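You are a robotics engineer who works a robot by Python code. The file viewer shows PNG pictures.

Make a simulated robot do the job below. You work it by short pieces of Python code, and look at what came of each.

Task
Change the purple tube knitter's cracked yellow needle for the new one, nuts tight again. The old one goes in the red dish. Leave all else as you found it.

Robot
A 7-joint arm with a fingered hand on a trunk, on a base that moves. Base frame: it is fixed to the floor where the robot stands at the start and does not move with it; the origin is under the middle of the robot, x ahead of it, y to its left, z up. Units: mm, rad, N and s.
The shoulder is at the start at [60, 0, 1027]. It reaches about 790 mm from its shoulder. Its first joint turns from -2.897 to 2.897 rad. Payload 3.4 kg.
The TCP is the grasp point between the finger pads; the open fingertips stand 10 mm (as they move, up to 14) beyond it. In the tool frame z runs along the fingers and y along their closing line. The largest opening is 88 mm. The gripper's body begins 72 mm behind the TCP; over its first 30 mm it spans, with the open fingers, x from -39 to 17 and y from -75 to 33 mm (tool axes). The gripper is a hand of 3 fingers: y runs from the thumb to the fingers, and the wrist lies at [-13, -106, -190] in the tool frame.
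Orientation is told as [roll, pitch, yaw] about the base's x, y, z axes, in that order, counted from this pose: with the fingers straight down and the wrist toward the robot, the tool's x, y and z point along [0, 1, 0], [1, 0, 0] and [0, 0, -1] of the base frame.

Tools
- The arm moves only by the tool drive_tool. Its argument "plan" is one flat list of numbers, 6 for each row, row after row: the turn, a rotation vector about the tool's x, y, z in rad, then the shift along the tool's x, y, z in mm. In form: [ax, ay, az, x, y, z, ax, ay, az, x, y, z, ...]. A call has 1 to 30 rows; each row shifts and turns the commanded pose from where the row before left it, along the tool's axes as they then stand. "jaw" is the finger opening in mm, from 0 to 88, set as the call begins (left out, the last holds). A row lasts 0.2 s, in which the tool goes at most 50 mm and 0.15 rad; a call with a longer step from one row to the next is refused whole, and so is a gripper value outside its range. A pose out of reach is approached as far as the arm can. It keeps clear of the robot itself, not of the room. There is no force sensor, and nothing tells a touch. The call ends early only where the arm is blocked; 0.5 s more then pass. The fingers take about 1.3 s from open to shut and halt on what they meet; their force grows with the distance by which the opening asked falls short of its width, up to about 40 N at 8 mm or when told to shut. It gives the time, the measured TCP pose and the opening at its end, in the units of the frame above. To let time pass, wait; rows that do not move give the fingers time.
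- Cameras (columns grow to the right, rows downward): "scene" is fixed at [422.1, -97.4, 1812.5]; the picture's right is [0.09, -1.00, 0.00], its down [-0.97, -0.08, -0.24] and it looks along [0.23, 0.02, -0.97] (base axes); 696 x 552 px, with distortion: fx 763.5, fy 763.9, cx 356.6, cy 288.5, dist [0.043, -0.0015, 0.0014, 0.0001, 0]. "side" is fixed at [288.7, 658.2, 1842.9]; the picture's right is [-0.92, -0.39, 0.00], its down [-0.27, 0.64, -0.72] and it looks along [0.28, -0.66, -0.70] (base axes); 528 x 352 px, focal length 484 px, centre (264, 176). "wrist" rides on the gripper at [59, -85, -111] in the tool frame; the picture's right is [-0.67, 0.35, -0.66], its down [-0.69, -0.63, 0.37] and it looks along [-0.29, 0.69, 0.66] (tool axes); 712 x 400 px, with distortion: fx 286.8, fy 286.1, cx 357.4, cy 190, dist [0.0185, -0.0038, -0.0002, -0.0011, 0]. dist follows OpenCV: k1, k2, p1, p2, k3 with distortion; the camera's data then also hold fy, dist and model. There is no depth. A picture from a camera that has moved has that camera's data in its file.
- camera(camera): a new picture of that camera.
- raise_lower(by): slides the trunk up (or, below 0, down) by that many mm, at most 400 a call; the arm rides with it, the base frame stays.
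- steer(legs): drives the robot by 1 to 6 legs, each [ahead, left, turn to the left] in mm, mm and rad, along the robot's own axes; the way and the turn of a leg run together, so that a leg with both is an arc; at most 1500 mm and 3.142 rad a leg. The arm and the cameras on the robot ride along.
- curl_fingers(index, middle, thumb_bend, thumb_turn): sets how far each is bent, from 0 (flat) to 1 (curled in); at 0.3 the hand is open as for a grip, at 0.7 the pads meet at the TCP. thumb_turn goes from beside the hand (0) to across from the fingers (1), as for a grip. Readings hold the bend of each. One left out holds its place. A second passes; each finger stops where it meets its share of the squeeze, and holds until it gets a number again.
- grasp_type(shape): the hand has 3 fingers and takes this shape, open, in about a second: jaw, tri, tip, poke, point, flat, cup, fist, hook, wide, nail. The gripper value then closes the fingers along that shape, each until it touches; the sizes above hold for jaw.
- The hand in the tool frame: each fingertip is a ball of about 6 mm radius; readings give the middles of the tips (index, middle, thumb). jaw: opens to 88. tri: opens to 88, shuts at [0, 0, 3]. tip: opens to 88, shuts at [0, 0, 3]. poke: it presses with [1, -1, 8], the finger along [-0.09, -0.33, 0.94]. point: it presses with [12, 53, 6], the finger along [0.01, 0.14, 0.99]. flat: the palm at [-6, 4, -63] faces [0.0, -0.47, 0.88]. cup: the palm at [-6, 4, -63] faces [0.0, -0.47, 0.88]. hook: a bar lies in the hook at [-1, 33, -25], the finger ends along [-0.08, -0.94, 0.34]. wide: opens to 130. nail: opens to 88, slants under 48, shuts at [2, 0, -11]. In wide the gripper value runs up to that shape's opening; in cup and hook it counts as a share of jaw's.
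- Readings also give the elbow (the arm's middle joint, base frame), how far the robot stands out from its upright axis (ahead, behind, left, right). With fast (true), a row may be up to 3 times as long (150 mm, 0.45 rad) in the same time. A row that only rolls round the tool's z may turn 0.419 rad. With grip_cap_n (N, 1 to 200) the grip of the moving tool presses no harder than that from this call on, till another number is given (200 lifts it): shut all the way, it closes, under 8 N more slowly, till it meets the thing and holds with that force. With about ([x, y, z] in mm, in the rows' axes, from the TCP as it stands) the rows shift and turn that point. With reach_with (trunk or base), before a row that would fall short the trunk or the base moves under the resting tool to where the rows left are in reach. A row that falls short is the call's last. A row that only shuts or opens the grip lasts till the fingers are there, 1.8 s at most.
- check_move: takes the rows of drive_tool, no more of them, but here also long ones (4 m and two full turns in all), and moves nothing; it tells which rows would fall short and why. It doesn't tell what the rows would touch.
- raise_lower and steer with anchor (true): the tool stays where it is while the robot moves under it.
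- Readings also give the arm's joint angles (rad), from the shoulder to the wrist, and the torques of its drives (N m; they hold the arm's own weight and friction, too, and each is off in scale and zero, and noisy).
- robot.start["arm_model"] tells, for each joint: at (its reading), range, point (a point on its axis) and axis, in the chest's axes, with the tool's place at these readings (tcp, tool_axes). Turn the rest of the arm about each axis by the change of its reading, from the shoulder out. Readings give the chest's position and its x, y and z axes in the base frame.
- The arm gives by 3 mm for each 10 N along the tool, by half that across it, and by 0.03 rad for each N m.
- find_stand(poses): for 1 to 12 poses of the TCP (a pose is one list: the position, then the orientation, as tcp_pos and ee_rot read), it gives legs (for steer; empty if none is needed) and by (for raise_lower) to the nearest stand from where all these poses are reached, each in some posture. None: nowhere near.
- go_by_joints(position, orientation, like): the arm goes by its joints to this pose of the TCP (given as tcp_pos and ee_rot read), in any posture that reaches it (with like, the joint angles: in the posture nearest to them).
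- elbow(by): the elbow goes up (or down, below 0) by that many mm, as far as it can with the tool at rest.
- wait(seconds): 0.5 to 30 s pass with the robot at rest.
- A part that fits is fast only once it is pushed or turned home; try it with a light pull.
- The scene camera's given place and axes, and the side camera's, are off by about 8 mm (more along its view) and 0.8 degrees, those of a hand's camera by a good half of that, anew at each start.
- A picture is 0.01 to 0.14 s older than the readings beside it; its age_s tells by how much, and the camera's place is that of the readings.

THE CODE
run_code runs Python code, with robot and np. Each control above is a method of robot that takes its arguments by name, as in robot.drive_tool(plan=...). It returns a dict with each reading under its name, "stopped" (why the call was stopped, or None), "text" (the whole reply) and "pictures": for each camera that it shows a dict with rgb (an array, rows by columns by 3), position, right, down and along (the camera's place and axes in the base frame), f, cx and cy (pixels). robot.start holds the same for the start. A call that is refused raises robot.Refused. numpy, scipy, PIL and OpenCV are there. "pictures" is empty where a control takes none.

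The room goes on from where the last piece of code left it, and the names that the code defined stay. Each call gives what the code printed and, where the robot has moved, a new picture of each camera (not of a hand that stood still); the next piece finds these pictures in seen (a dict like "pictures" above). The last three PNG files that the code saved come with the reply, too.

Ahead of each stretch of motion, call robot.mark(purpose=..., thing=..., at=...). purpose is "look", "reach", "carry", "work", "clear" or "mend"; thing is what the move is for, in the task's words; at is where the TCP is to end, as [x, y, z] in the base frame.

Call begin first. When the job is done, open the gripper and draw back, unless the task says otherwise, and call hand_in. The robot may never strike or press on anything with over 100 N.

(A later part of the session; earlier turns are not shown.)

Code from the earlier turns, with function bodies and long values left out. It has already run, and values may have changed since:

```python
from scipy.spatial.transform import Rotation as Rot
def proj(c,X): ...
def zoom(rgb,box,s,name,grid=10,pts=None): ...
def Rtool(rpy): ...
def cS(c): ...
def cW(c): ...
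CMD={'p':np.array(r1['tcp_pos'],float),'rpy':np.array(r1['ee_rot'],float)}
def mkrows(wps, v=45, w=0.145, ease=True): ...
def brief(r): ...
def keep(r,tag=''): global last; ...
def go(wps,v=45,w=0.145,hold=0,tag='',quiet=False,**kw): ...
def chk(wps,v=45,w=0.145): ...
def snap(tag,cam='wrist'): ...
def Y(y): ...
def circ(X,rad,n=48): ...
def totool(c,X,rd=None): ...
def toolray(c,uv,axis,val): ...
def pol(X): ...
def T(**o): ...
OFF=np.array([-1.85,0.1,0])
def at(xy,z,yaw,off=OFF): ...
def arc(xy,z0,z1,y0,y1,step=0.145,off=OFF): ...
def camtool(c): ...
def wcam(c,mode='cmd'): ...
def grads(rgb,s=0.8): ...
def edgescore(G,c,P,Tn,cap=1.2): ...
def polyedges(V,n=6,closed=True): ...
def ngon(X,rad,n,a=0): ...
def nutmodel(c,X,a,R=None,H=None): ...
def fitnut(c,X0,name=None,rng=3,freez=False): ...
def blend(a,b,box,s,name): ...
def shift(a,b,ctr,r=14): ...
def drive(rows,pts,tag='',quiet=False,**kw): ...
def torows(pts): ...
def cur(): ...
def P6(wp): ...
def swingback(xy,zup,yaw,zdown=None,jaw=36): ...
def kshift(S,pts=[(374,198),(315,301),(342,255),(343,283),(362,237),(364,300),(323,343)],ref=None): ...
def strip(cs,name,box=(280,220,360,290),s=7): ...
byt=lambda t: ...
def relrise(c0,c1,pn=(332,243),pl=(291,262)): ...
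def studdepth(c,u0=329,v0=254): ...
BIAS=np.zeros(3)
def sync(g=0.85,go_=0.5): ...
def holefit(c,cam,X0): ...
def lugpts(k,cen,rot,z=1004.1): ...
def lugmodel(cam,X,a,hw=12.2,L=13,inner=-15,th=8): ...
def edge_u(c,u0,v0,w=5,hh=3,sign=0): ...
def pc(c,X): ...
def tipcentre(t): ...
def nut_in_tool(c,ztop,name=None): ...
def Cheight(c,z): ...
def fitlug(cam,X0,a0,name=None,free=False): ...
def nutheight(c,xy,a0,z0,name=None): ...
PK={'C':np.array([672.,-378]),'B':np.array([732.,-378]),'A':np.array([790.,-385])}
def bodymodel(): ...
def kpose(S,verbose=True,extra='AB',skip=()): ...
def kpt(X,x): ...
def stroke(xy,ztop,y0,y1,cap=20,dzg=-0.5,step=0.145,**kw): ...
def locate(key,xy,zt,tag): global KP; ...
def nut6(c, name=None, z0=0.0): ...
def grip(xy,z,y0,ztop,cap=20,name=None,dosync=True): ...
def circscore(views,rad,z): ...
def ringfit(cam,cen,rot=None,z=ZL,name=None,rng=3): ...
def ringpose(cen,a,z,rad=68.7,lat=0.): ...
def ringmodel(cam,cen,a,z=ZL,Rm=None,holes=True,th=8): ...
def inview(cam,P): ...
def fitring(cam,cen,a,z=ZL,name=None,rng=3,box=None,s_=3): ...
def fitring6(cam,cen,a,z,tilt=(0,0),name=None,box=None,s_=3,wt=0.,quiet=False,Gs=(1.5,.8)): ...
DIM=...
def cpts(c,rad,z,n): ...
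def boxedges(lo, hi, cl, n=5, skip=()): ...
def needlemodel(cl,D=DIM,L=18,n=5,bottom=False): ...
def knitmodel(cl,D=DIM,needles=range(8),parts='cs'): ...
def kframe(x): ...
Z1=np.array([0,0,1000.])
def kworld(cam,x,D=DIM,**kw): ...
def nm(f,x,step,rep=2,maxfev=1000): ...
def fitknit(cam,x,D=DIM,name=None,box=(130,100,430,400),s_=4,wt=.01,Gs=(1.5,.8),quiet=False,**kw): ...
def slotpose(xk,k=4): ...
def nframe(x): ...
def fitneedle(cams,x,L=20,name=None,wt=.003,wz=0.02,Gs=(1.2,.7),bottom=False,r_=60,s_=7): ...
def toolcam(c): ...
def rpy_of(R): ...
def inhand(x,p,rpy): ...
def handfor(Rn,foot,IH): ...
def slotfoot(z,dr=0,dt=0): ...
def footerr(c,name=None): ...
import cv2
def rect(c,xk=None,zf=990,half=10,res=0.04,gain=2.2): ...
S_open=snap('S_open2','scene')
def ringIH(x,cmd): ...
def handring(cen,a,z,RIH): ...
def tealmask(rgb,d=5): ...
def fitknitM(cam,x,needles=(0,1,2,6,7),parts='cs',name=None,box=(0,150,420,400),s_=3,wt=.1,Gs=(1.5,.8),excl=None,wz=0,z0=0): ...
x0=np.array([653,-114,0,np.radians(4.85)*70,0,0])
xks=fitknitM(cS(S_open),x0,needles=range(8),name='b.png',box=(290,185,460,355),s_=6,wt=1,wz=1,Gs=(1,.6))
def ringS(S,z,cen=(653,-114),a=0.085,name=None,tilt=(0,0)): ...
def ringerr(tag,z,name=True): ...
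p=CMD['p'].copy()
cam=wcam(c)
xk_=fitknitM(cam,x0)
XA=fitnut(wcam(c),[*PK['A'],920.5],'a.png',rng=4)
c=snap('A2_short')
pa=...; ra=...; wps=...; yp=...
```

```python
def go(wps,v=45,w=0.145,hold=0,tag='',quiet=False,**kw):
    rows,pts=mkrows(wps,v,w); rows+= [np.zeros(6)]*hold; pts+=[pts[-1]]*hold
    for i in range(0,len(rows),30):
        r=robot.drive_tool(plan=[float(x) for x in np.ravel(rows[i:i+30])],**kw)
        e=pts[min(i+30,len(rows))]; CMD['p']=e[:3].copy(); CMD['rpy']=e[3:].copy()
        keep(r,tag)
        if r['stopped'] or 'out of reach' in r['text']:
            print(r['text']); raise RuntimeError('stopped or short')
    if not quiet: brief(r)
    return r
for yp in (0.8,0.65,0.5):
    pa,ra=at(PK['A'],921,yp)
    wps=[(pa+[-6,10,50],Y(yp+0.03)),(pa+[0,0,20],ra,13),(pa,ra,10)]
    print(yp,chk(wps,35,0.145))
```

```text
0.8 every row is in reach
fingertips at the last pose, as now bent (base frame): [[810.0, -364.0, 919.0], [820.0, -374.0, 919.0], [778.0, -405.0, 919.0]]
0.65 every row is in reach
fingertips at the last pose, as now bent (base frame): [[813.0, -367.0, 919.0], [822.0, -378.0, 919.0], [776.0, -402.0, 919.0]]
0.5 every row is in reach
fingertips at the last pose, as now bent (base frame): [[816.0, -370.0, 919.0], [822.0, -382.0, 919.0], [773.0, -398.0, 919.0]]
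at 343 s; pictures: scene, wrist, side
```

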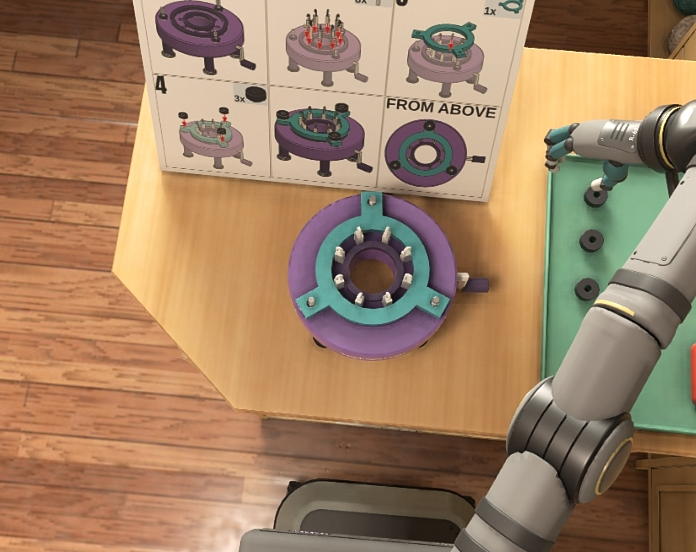

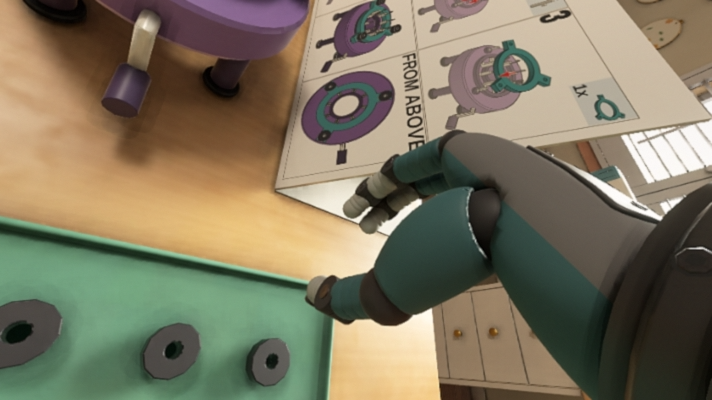

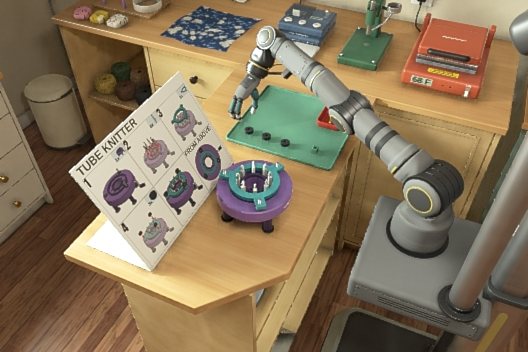

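```python
yp=0.68
pa,ra=at((796.2,-387.3),921,yp)
go([(pa+[-6,10,50],Y(yp+0.03)),(pa+[0,0,18],ra,13)],v=35)
c=snap('A2_above'); XA=fitnut(wcam(c),[*PK['A'],920.5],'a.png',rng=4); fitnut(wcam(c),XA,rng=1,freez=True)
c0=byt('A_parked'); print(c0['cmd']); fitnut(wcam(c0),[*PK['A'],920.5],rng=4); fitnut(wcam(c0),[*PK['A'],920.5],rng=4,freez=True)
```

```text
t 345.2 tcp [797.4, -385.5, 940.4] rot [0.008, -0.004, 0.689] err [1.8 1.  1.4] [ 0.008 -0.004  0.009] gap 38.7 stop None
nut [ 796.05 -387.35  920.5 ] ang 17.0 score 0.709
nut [ 797.37 -387.23  918.65] ang 13.4 score 0.722
(array([ 800.287, -385.971,  919.   ]), array([ 0. ,  0. , -0.6]))
nut [ 796.22 -389.5   920.5 ] ang 25.2 score 0.637
nut [ 797.58 -392.41  916.83] ang 10.2 score 0.659
at 345 s; pictures: scene, wrist, side, a.png
```

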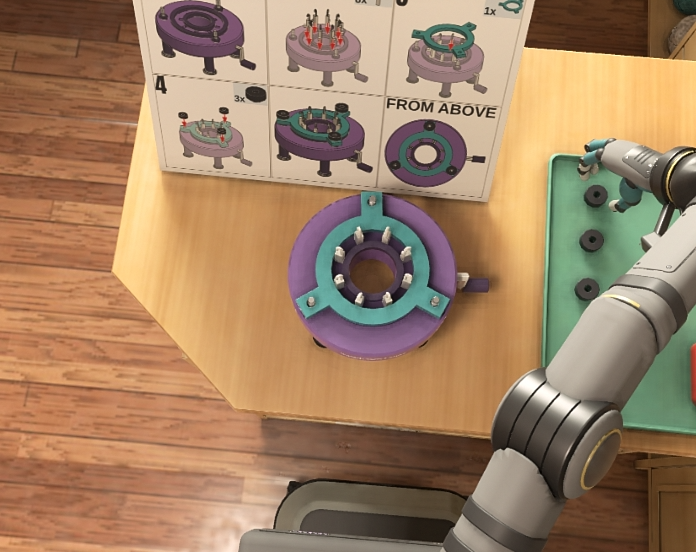

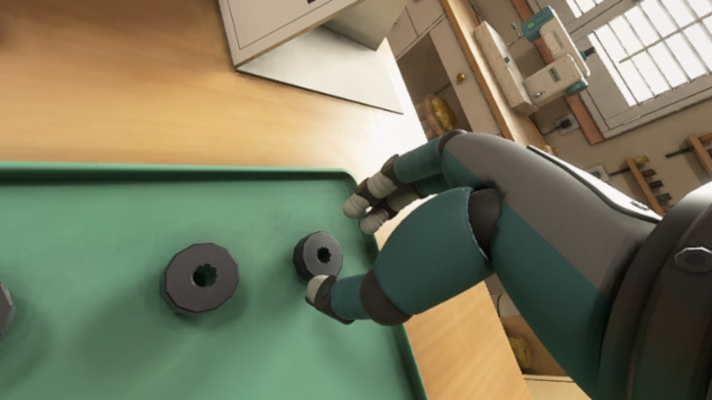

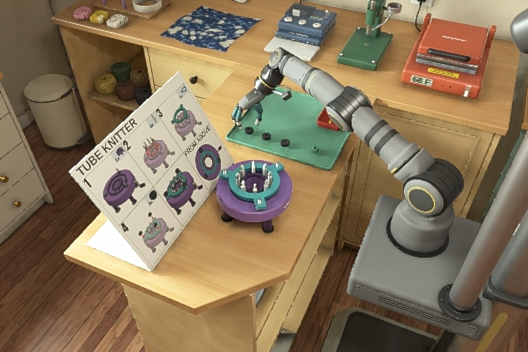

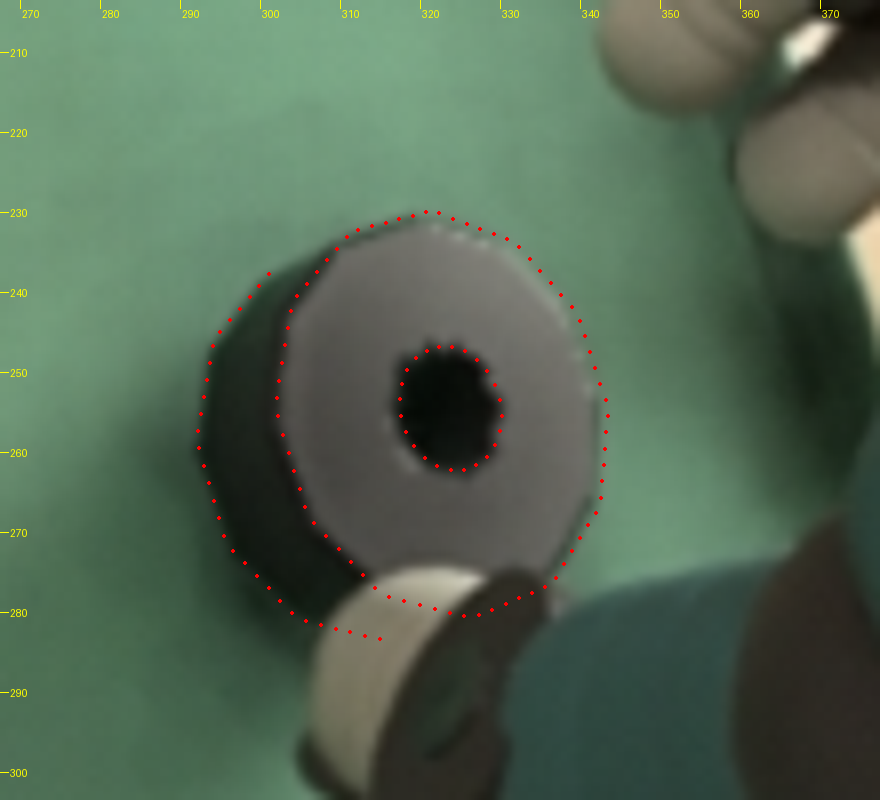

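```python
XA=fitnut(wcam(c,'read'),[*PK['A'],920.5],rng=4)
sync(1.0,1.0)
pa,ra=at(XA[:2],920.3,yp)
go([(pa+[0,0,7],ra,8),(pa,ra,5)])
c=snap('A2_low'); print(nut_in_tool(c,920.5,'b.png').round(2), tipcentre(last['fingertips']))
for t in ['A_end','A_pull','A_off','B_end','B_off','C_end','C_off']:
    print(t,end=' '); nut6(byt(t))
```

```text
nut [ 798.8  -386.07  920.5 ] ang 13.5 score 0.719
t 346.4 tcp [797.1, -385.9, 920.3] rot [0.002, 0.001, 0.678] err [-1.1 -0.6  0. ] [ 0.002  0.001 -0.002] gap 38.7 stop None
[-1.25 -0.82 -0.2 ] (array([-3.04 , -0.463]), np.float64(26.22583673552877))
A_end in hand [-5.3  0.6 -0.6] tilt deg [-0.1  0.2] score 0.64 tips [-3.4 -1.1]
A_pull in hand [-5.   0.2 -0.8] tilt deg [0.5 0.2] score 0.65 tips [-3.4 -1.1]
A_off in hand [-5.   0.  -0.8] tilt deg [-1.4  1.1] score 0.69 tips [-3.4 -1.1]
B_end in hand [-4.1  0.3 -0.7] tilt deg [ 1.8 -0.7] score 0.57 tips [-2.6 -0. ]
B_off in hand [-8.8 -0.6 -1.2] tilt deg [7.2 5.1] score 0.54 tips [-7.7 -1.4]
C_end in hand [ 0.9 -0.7 -0.7] tilt deg [ 4.6 -1.4] score 0.59 tips [-1.1 -0.9]
C_off in hand [0.7 0.3 0.7] tilt deg [ 5.4 -1.8] score 0.65 tips [-0.7 -0.4]
at 346 s; pictures: scene, wrist, side, b.png
```

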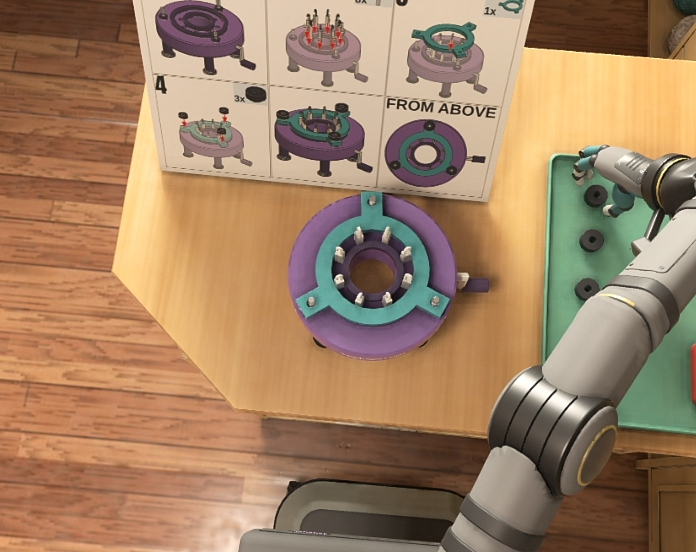

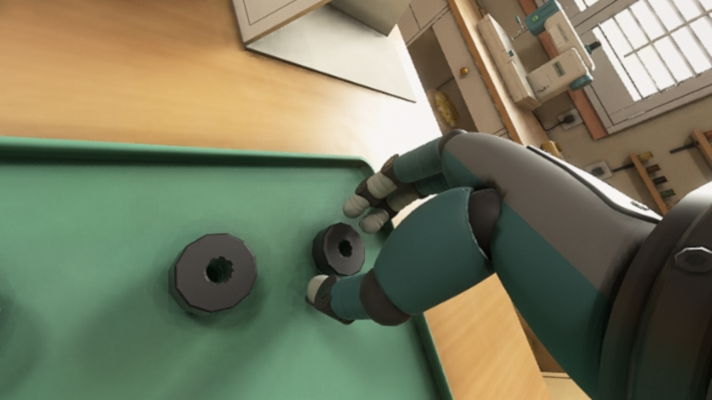

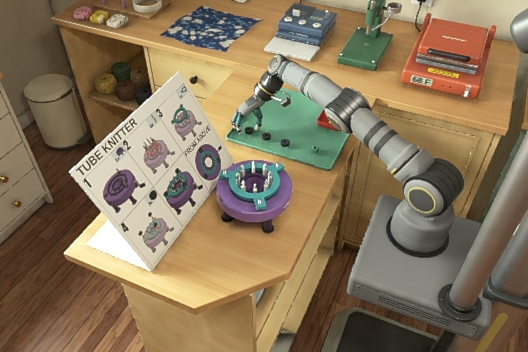

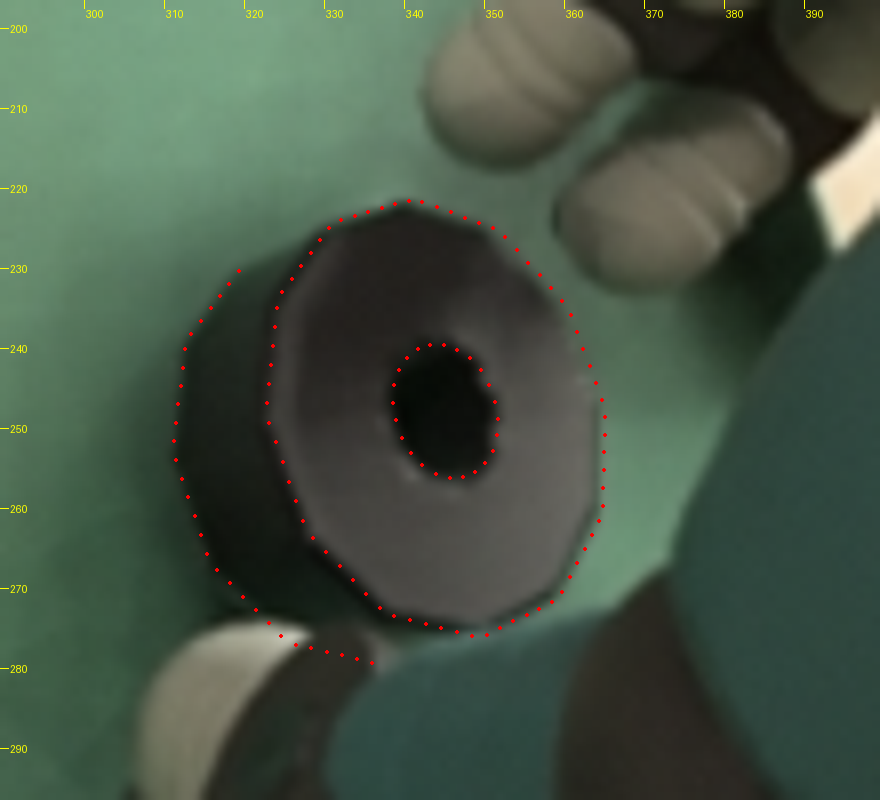

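```python
go([],hold=1,jaw=0,grip_cap_n=12)
SA=np.array(xks[:2])+78*np.array([np.cos(np.radians(5.0)),np.sin(np.radians(5.0))]); print(SA)
robot.mark(purpose='carry',thing='nut',at=[float(SA[0]),float(SA[1]),1024.5])
p=CMD['p'].copy()
go([(p+[0,0,6],CMD['rpy'],6),(p+[-4,6,30],CMD['rpy'],14)])
c=snap('A2_up'); xn=nut6(c,'a.png')
ph,rh=at(SA,1036,1.95,off=np.r_[xn[:2],0])
wps=[((775,-345,1010),Y(0.85)),((742,-235,1055),Y(1.4)),(ph+[2,-25,16],Y(1.85),35),(ph+[0,-3,8],rh,14),(ph,rh,6)]
print(chk(wps,38,0.145))
```

```text
t 347.8 tcp [794.6, -387.2, 919.6] rot [0.002, 0.001, 0.678] err [-3.6 -1.9 -0.7] [ 0.002  0.001 -0.002] gap 21.3 stop None
[ 730.323 -106.407]
t 349.0 tcp [793.8, -381.5, 948.8] rot [0.002, 0.001, 0.677] err [-0.4 -2.2 -1.5] [ 0.002  0.001 -0.003] gap 19.8 stop None
in hand [-0.9  0.3 -0.7] tilt deg [ 4.1 -0.5] score 0.68 tips [-2.  -0.7]
every row is in reach
fingertips at the last pose, as now bent (base frame): [[720.0, -95.0, 1031.0], [734.0, -91.0, 1031.0], [737.0, -124.0, 1032.0]]
at 349 s; pictures: scene, wrist, side, a.png
```

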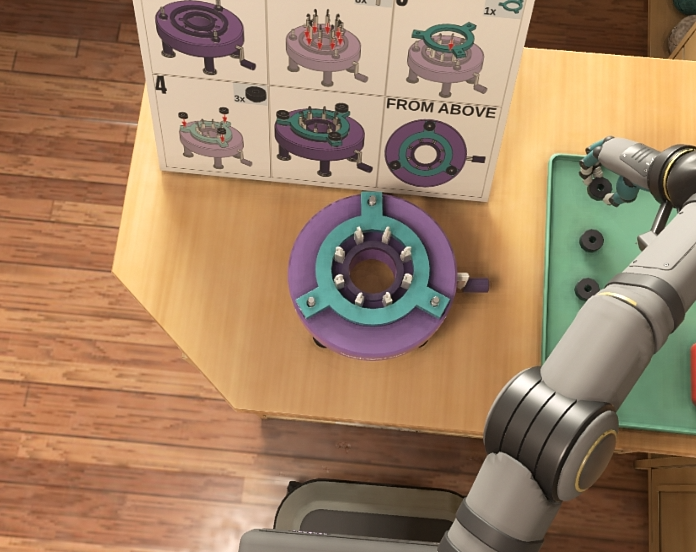

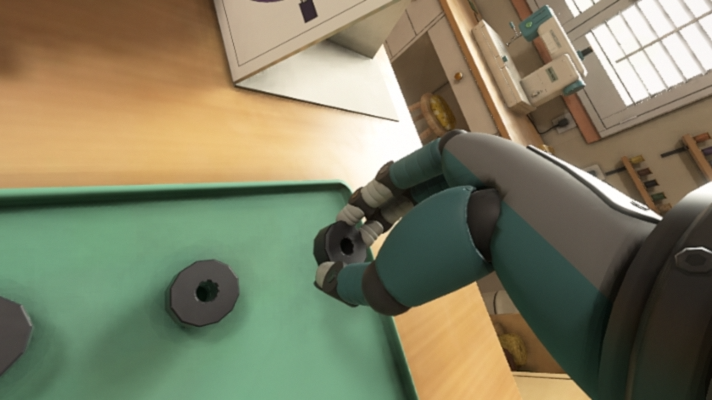

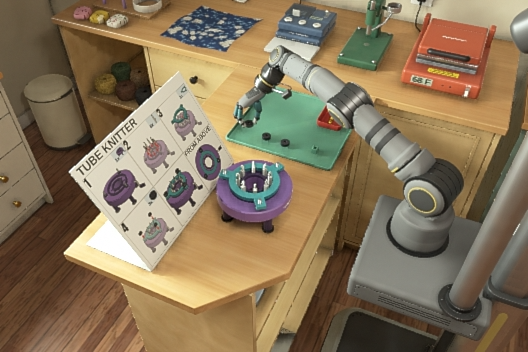

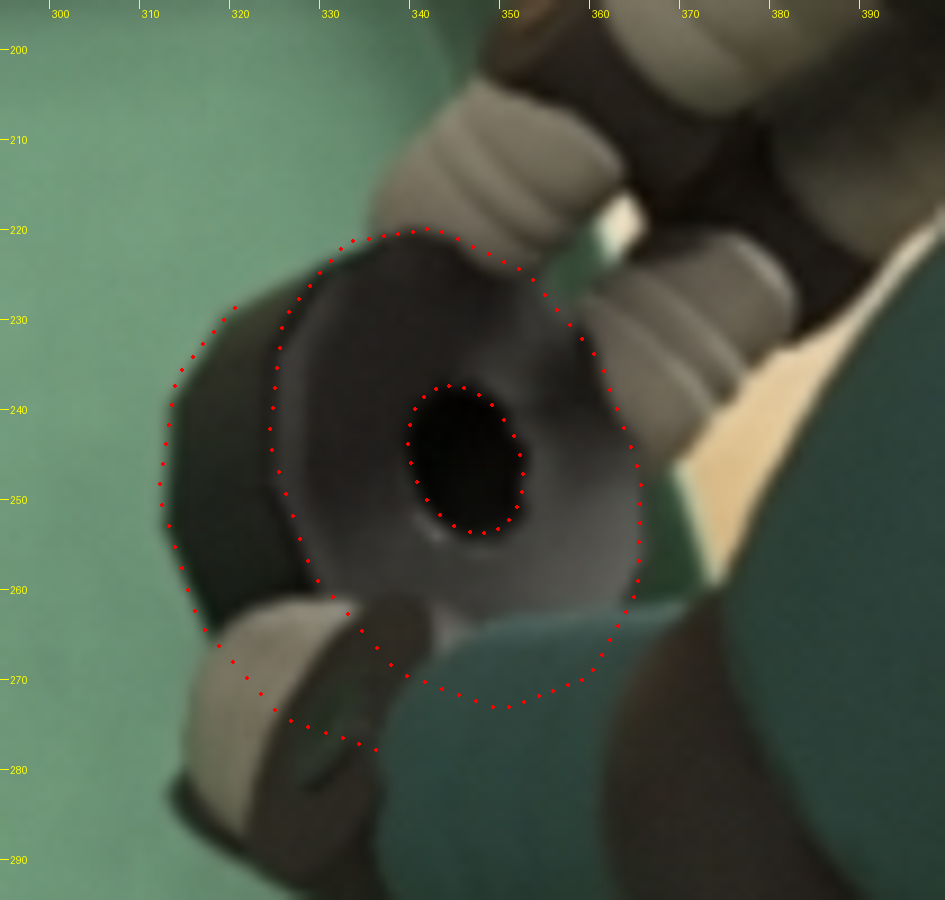

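```python
print('ref',end=' '); xref=nut6(byt('A2_low'))
def nutIH(xn,k=1.0):
    Rn=Rot.from_rotvec([k*xn[3]/14,k*xn[4]/14,0]).as_matrix(); return Rn,np.array(xn[:3])
def handnut(xy,ztop,yaw,NIH):
    # hand pose that holds the nut upright with its top centre at xy,ztop
    Rh=Rtool(Y(yaw))@NIH[0].T; rp=np.array(rpy_of(Rh)); rp[2]=yaw+(rp[2]-yaw+np.pi)%(2*np.pi)-np.pi
    return np.r_[xy[0],xy[1],ztop]-Rh@NIH[1],rp
NIH=nutIH(xn,0.7)
ph,rh=handnut(SA,1036.5,1.95,NIH); print(ph,rh)
CMD['p']+=np.array([-0.8,-1.4,-0.7])
wps=[((775,-345,1010),Y(0.85)),((742,-235,1055),[rh[0]/2,rh[1]/2,1.4]),(ph+[2,-25,16],rh-[0,0,.1],35),(ph+[0,-3,8],rh,14),(ph,rh,6)]
t=chk(wps,38,0.145); print(t); assert 'every row' in t
go(wps,v=38,hold=1)
c=snap('A2_over'); xn=nut6(c)
zoom(c['rgb'],(255,175,405,315),7,'a.png',grid=10)
zoom(byt('A_off')['rgb'],(255,175,405,315),7,'b.png',grid=10)
```

```text
ref in hand [-1.9 -0.1  1.1] tilt deg [0.6 0.1] score 0.8 tips [-3.  -0.5]
[ 729.562 -107.018 1035.772] [ 0.006 -0.05   1.95 ]
every row is in reach
fingertips at the last pose, as now bent (base frame): [[721.0, -93.0, 1033.0], [734.0, -89.0, 1032.0], [738.0, -122.0, 1032.0]]
t 352.6 tcp [732.2, -104.5, 1034.5] rot [0.01, -0.045, 1.943] err [ 2.6  2.5 -1.3] [ 0.004  0.005 -0.007] gap 19.2 stop None
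in hand [-0.4  1.  -0.8] tilt deg [ 5.6 -3.7] score 0.67 tips [-0.4 -0.1]
at 353 s; pictures: scene, wrist, side, a.png, b.png
```

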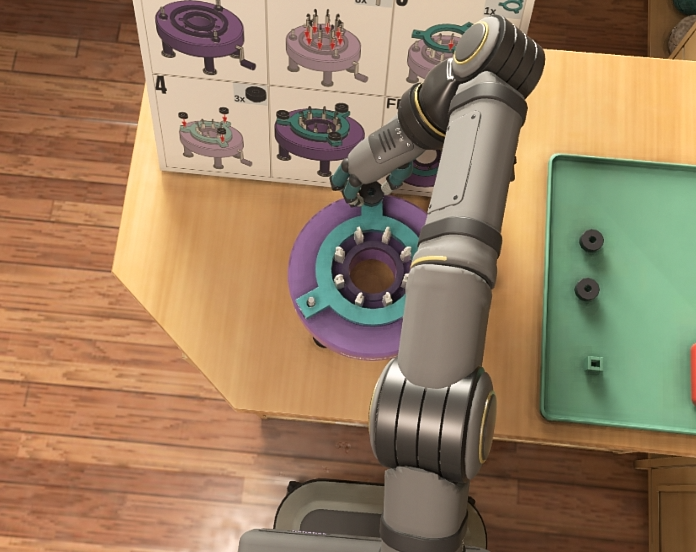

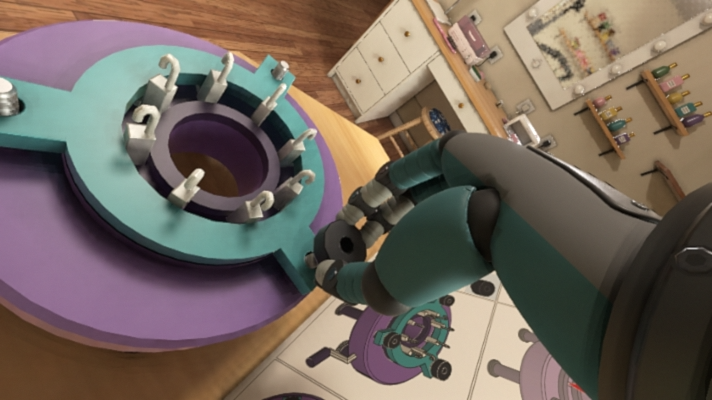

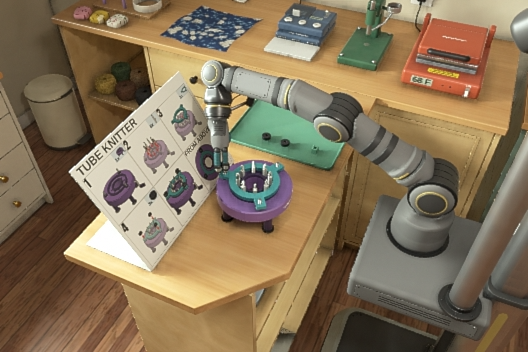

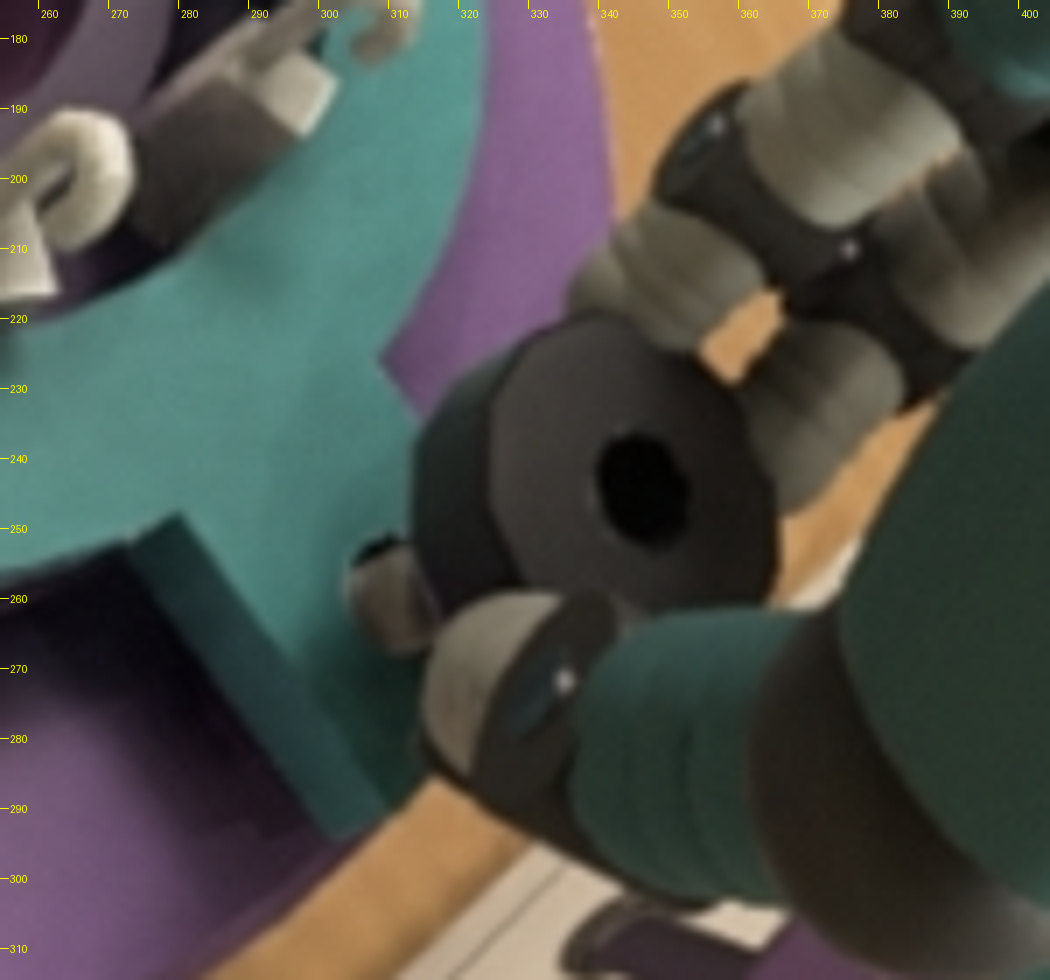

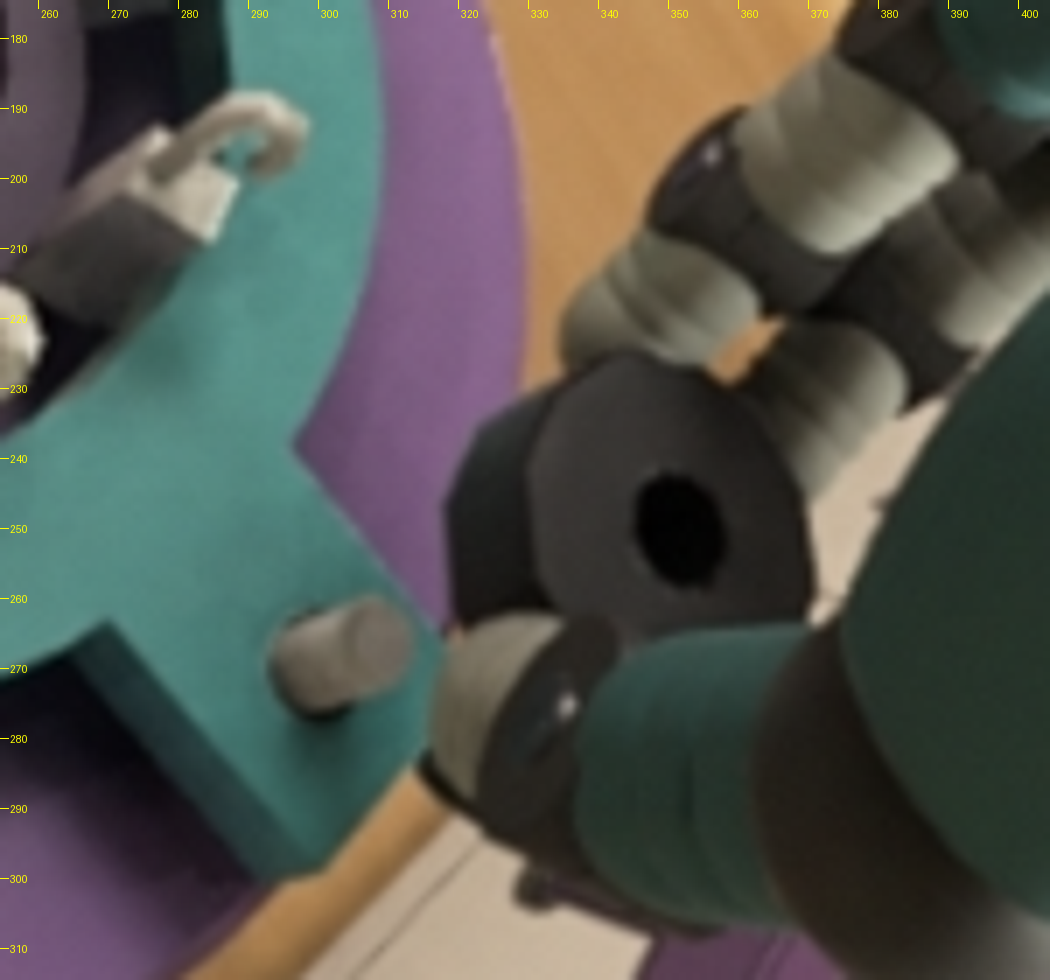

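```python
def studxy(xk,key,z=1017):
    R,o=kframe(xk); b={'A':0,'B':1,'C':2}[key]*2*np.pi/3
    return R@[78*np.cos(b),78*np.sin(b),z-1000]+o
def fitall(cam,x,name=None,box=(0,30,420,330),s_=3,wt=.02,Gs=(2,1.2,.7),excl=None):
    # knitter with ring on: needles' blocks, inner collar, stud tops and the ring (own xy and turn)
    x=np.r_[x[:6],0,0,0] if len(x)==6 else np.array(x,float)
    def model(x,base=None):
        R,o=kframe(x[:6]); cl=R.T@(cam['position']-o)+Z1
        L=[cpts([0,0],DIM['ri'],DIM['zi'],60),cpts([0,0],DIM['ro'],DIM['zi'],70)]
        for k in range(3): L.append(cpts(78*np.array([np.cos(k*2*np.pi/3),np.sin(k*2*np.pi/3)]),DIM['rs'],DIM['zs'],20))
        for k in range(8):
            Rk=Rot.from_rotvec([0,0,np.radians(22.5+45*k)]).as_matrix(); ok=Rk@[DIM['rn'],0,0]+[0,0,DIM['zt']]
            P,T_=boxedges([-DIM['a'],-DIM['b'],-9],[DIM['a'],DIM['b'],0],Rk.T@(cl-ok),4,skip=[(2,0)]); L.append((P@Rk.T+ok,T_@Rk.T))
        Pr,Tr=ringmodel(dict(position=cl),(0,0),0,1004.3)
        return np.vstack([l[0] for l in L])-Z1,np.vstack([l[1] for l in L]),Pr-Z1,Tr
    for sg in Gs:
        G=grads(cam['rgb'],sg); P,T_,Pr,Tr=model(x)
        def W(x):
            R,o=kframe(x[:6]); Rr=Rot.from_rotvec([0,0,x[8]/70]).as_matrix()
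            return np.vstack([P,Pr@Rr.T+[x[6],x[7],0]])@R.T+o,np.vstack([T_,Tr@Rr.T])@R.T
        uv=proj(cam,W(x)[0]); h,w=cam['rgb'].shape[:2]; ok=(uv[:,0]>3)&(uv[:,0]<w-4)&(uv[:,1]>3)&(uv[:,1]<h-4)&(((W(x)[0]-cam['position'])@cam['along'])>20)
        if excl is not None:
            iu=np.clip(uv.round().astype(int),0,[w-1,h-1]); ok&=~excl[iu[:,1],iu[:,0]]
        def f(x):
            A,B=W(x); return -edgescore(G,cam,A[ok],B[ok],cap=.8*.8/sg)+wt*(x[4]**2+x[5]**2)+.01*(x[6]**2+x[7]**2+x[8]**2)
        x,sc=nm(f,x,sg*.7); x,sc=nm(f,x,sg*.4)
    if name: zoom(cam['rgb'],box,s_,name,grid=20,pts=proj(cam,W(x)[0][ok]))
    print('all',x[:3].round(2),'ang',round(np.degrees(x[3]/70),2),'tilt',np.degrees(x[4:6]/70).round(2),'ring',x[6:].round(2),'score',round(sc,3),ok.sum()); return x
HM=np.zeros((400,712),np.uint8); cv2.fillPoly(HM,[np.array([(312,235),(335,212),(375,168),(450,125),(712,170),(712,400),(560,400),(470,290),(400,320),(335,305),(312,280)],np.int32)],1); HM=HM>0
def nutworld(c,xn):
    p,rp=c['cmd']; Rh=Rtool(rp); Rn=Rh@nutIH(xn)[0]; top=p+Rh@xn[:3]
    return top,Rn[:,2]   # top centre, axis pointing down
c=byt('A2_over'); cam=wcam(c)
xa=fitall(cam,np.r_[651,-115,1,np.radians(5)*70,0,0],'a.png',excl=HM)
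xn=nut6(c,'b.png'); top,ax=nutworld(c,xn); st=studxy(xa[:6],'A')
print('stud',st.round(2),'nut top',top.round(2),'axis',ax.round(3),'bottom',(top+15*ax).round(2))
S=snap('SA2_over','scene'); Xs=fitnut(cS(S),[*SA,top[2]-xa[2]],'c.png',rng=3); print('scene stud',studxy(xks,'A').round(2))
```

```text
all [ 652.56 -115.58    1.68] ang 5.3 tilt [0.12 0.11] ring [-0.89  1.62  0.11] score 0.777 739
in hand [-0.4  1.  -0.8] tilt deg [ 5.6 -3.7] score 0.67 tips [-0.4 -0.1]
stud [ 730.26 -108.42 1018.56] nut top [ 729.56 -106.   1036.65] axis [ 0.072 -0.023 -0.997] bottom [ 730.64 -106.34 1021.7 ]
nut [ 730.07 -105.53 1034.97] ang 24.7 score 0.652
scene stud [ 730.29 -106.08 1017.  ]
at 353 s; pictures: a.png, b.png, c.png
```

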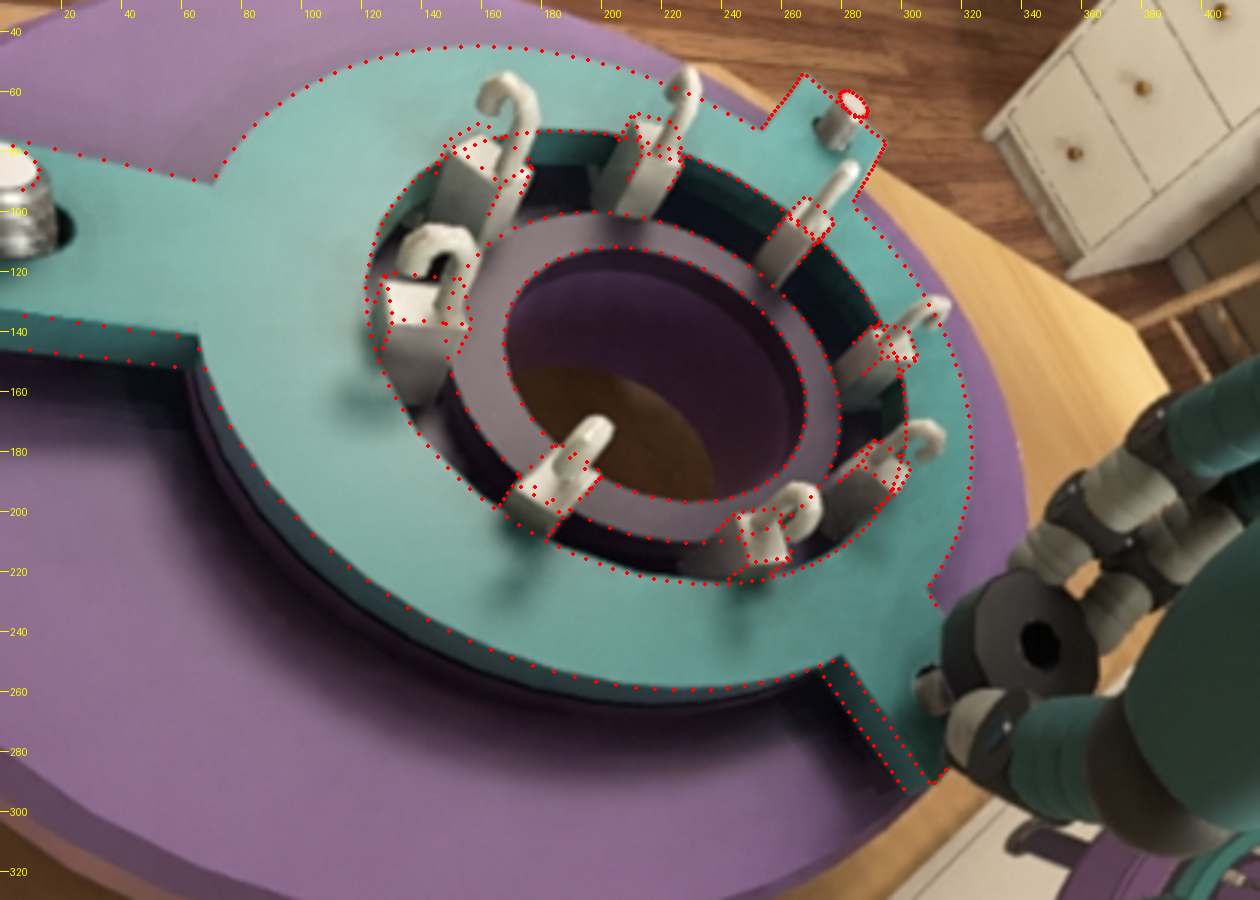

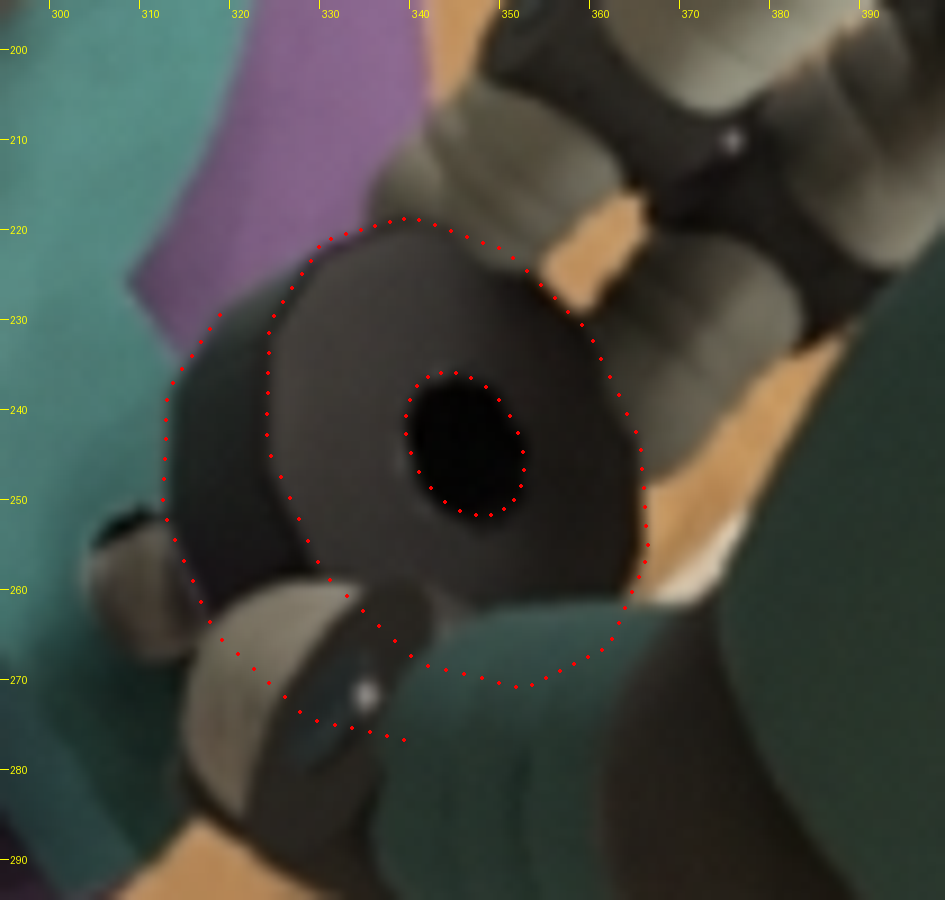

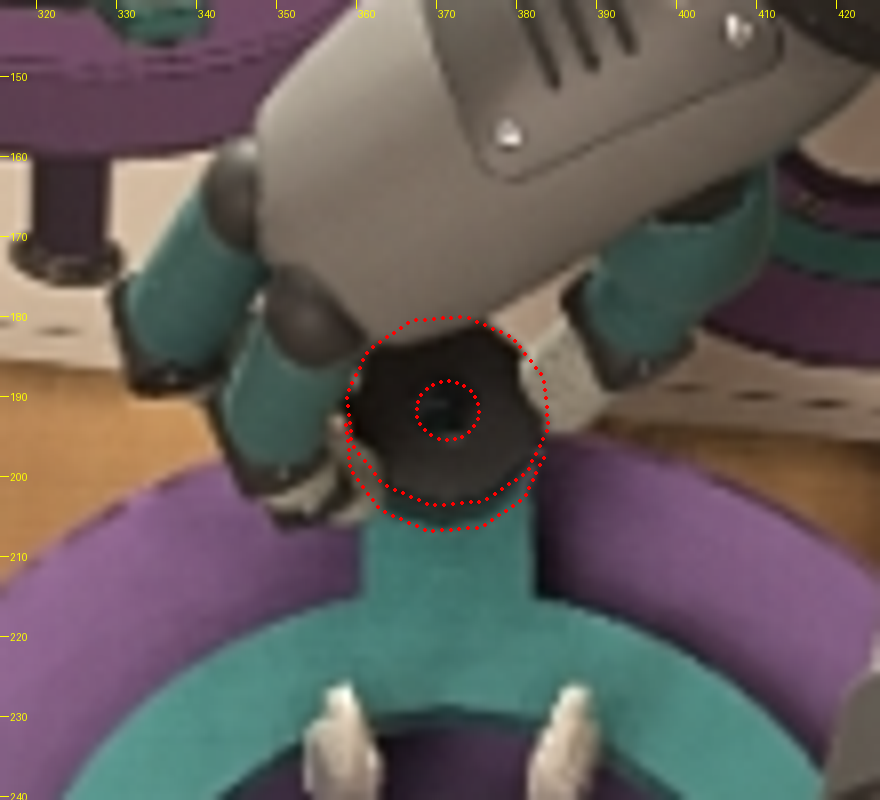

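```python
NIH=nutIH(xn,0.8); sA=np.array([729.7,-107.0])
w1=handnut(sA,1034.5,1.95,NIH); w2=handnut(sA,1026.0,1.95,NIH); print(w1,w2)
go([(w1[0],w1[1],1.5),(w2[0],w2[1],2.2)],w=0.03,hold=1)
def nutcheck(tag,key,x0,name=True):
    c=snap(tag); cam=wcam(c)
    xa=fitall(cam,x0,None,excl=HM)
    xn=nut6(c,'b.png' if name else None); top,ax=nutworld(c,xn); st=studxy(xa[:6],key)
    print('stud',st.round(2),'nut top',top.round(2),'rel z',round(top[2]-xa[2],2),'axis',ax.round(3),'tq',np.round(last['joint torques'],2))
    return xa,xn,top
xa,xn,top=nutcheck('A2_on','A',xa)
S=snap('SA2_on','scene'); Xs=fitnut(cS(S),[*SA,top[2]-xa[2]],'c.png',rng=3)
zoom(byt('A_end')['rgb'],(295,195,400,295),9,'a.png')
```

```text
(array([ 729.655, -108.006, 1033.609]), array([ 0.052, -0.078,  1.948])) (array([ 729.655, -108.006, 1025.109]), array([ 0.052, -0.078,  1.948]))
t 354.5 tcp [730.7, -106.1, 1024.0] rot [0.054, -0.072, 1.94] err [ 1.   1.9 -1.1] [ 0.002  0.006 -0.008] gap 18.6 stop None
all [ 652.59 -115.3     1.33] ang 5.41 tilt [0.22 0.1 ] ring [-1.08  1.7  -0.02] score 0.764 733
in hand [-0.1 -0.6 -1.4] tilt deg [4.  0.5] score 0.66 tips [-0.1 -1.1]
stud [ 730.27 -108.01 1018.22] nut top [ 730.1  -108.62 1026.44] rel z 1025.11 axis [-0.059 -0.016 -0.998] tq [  0.75 -10.43  -0.86  -6.71   0.31   0.17   0.04]
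nut [ 729.63 -106.73 1025.11] ang 12.0 score 0.702
at 354 s; pictures: scene, wrist, side, b.png, c.png, a.png
```

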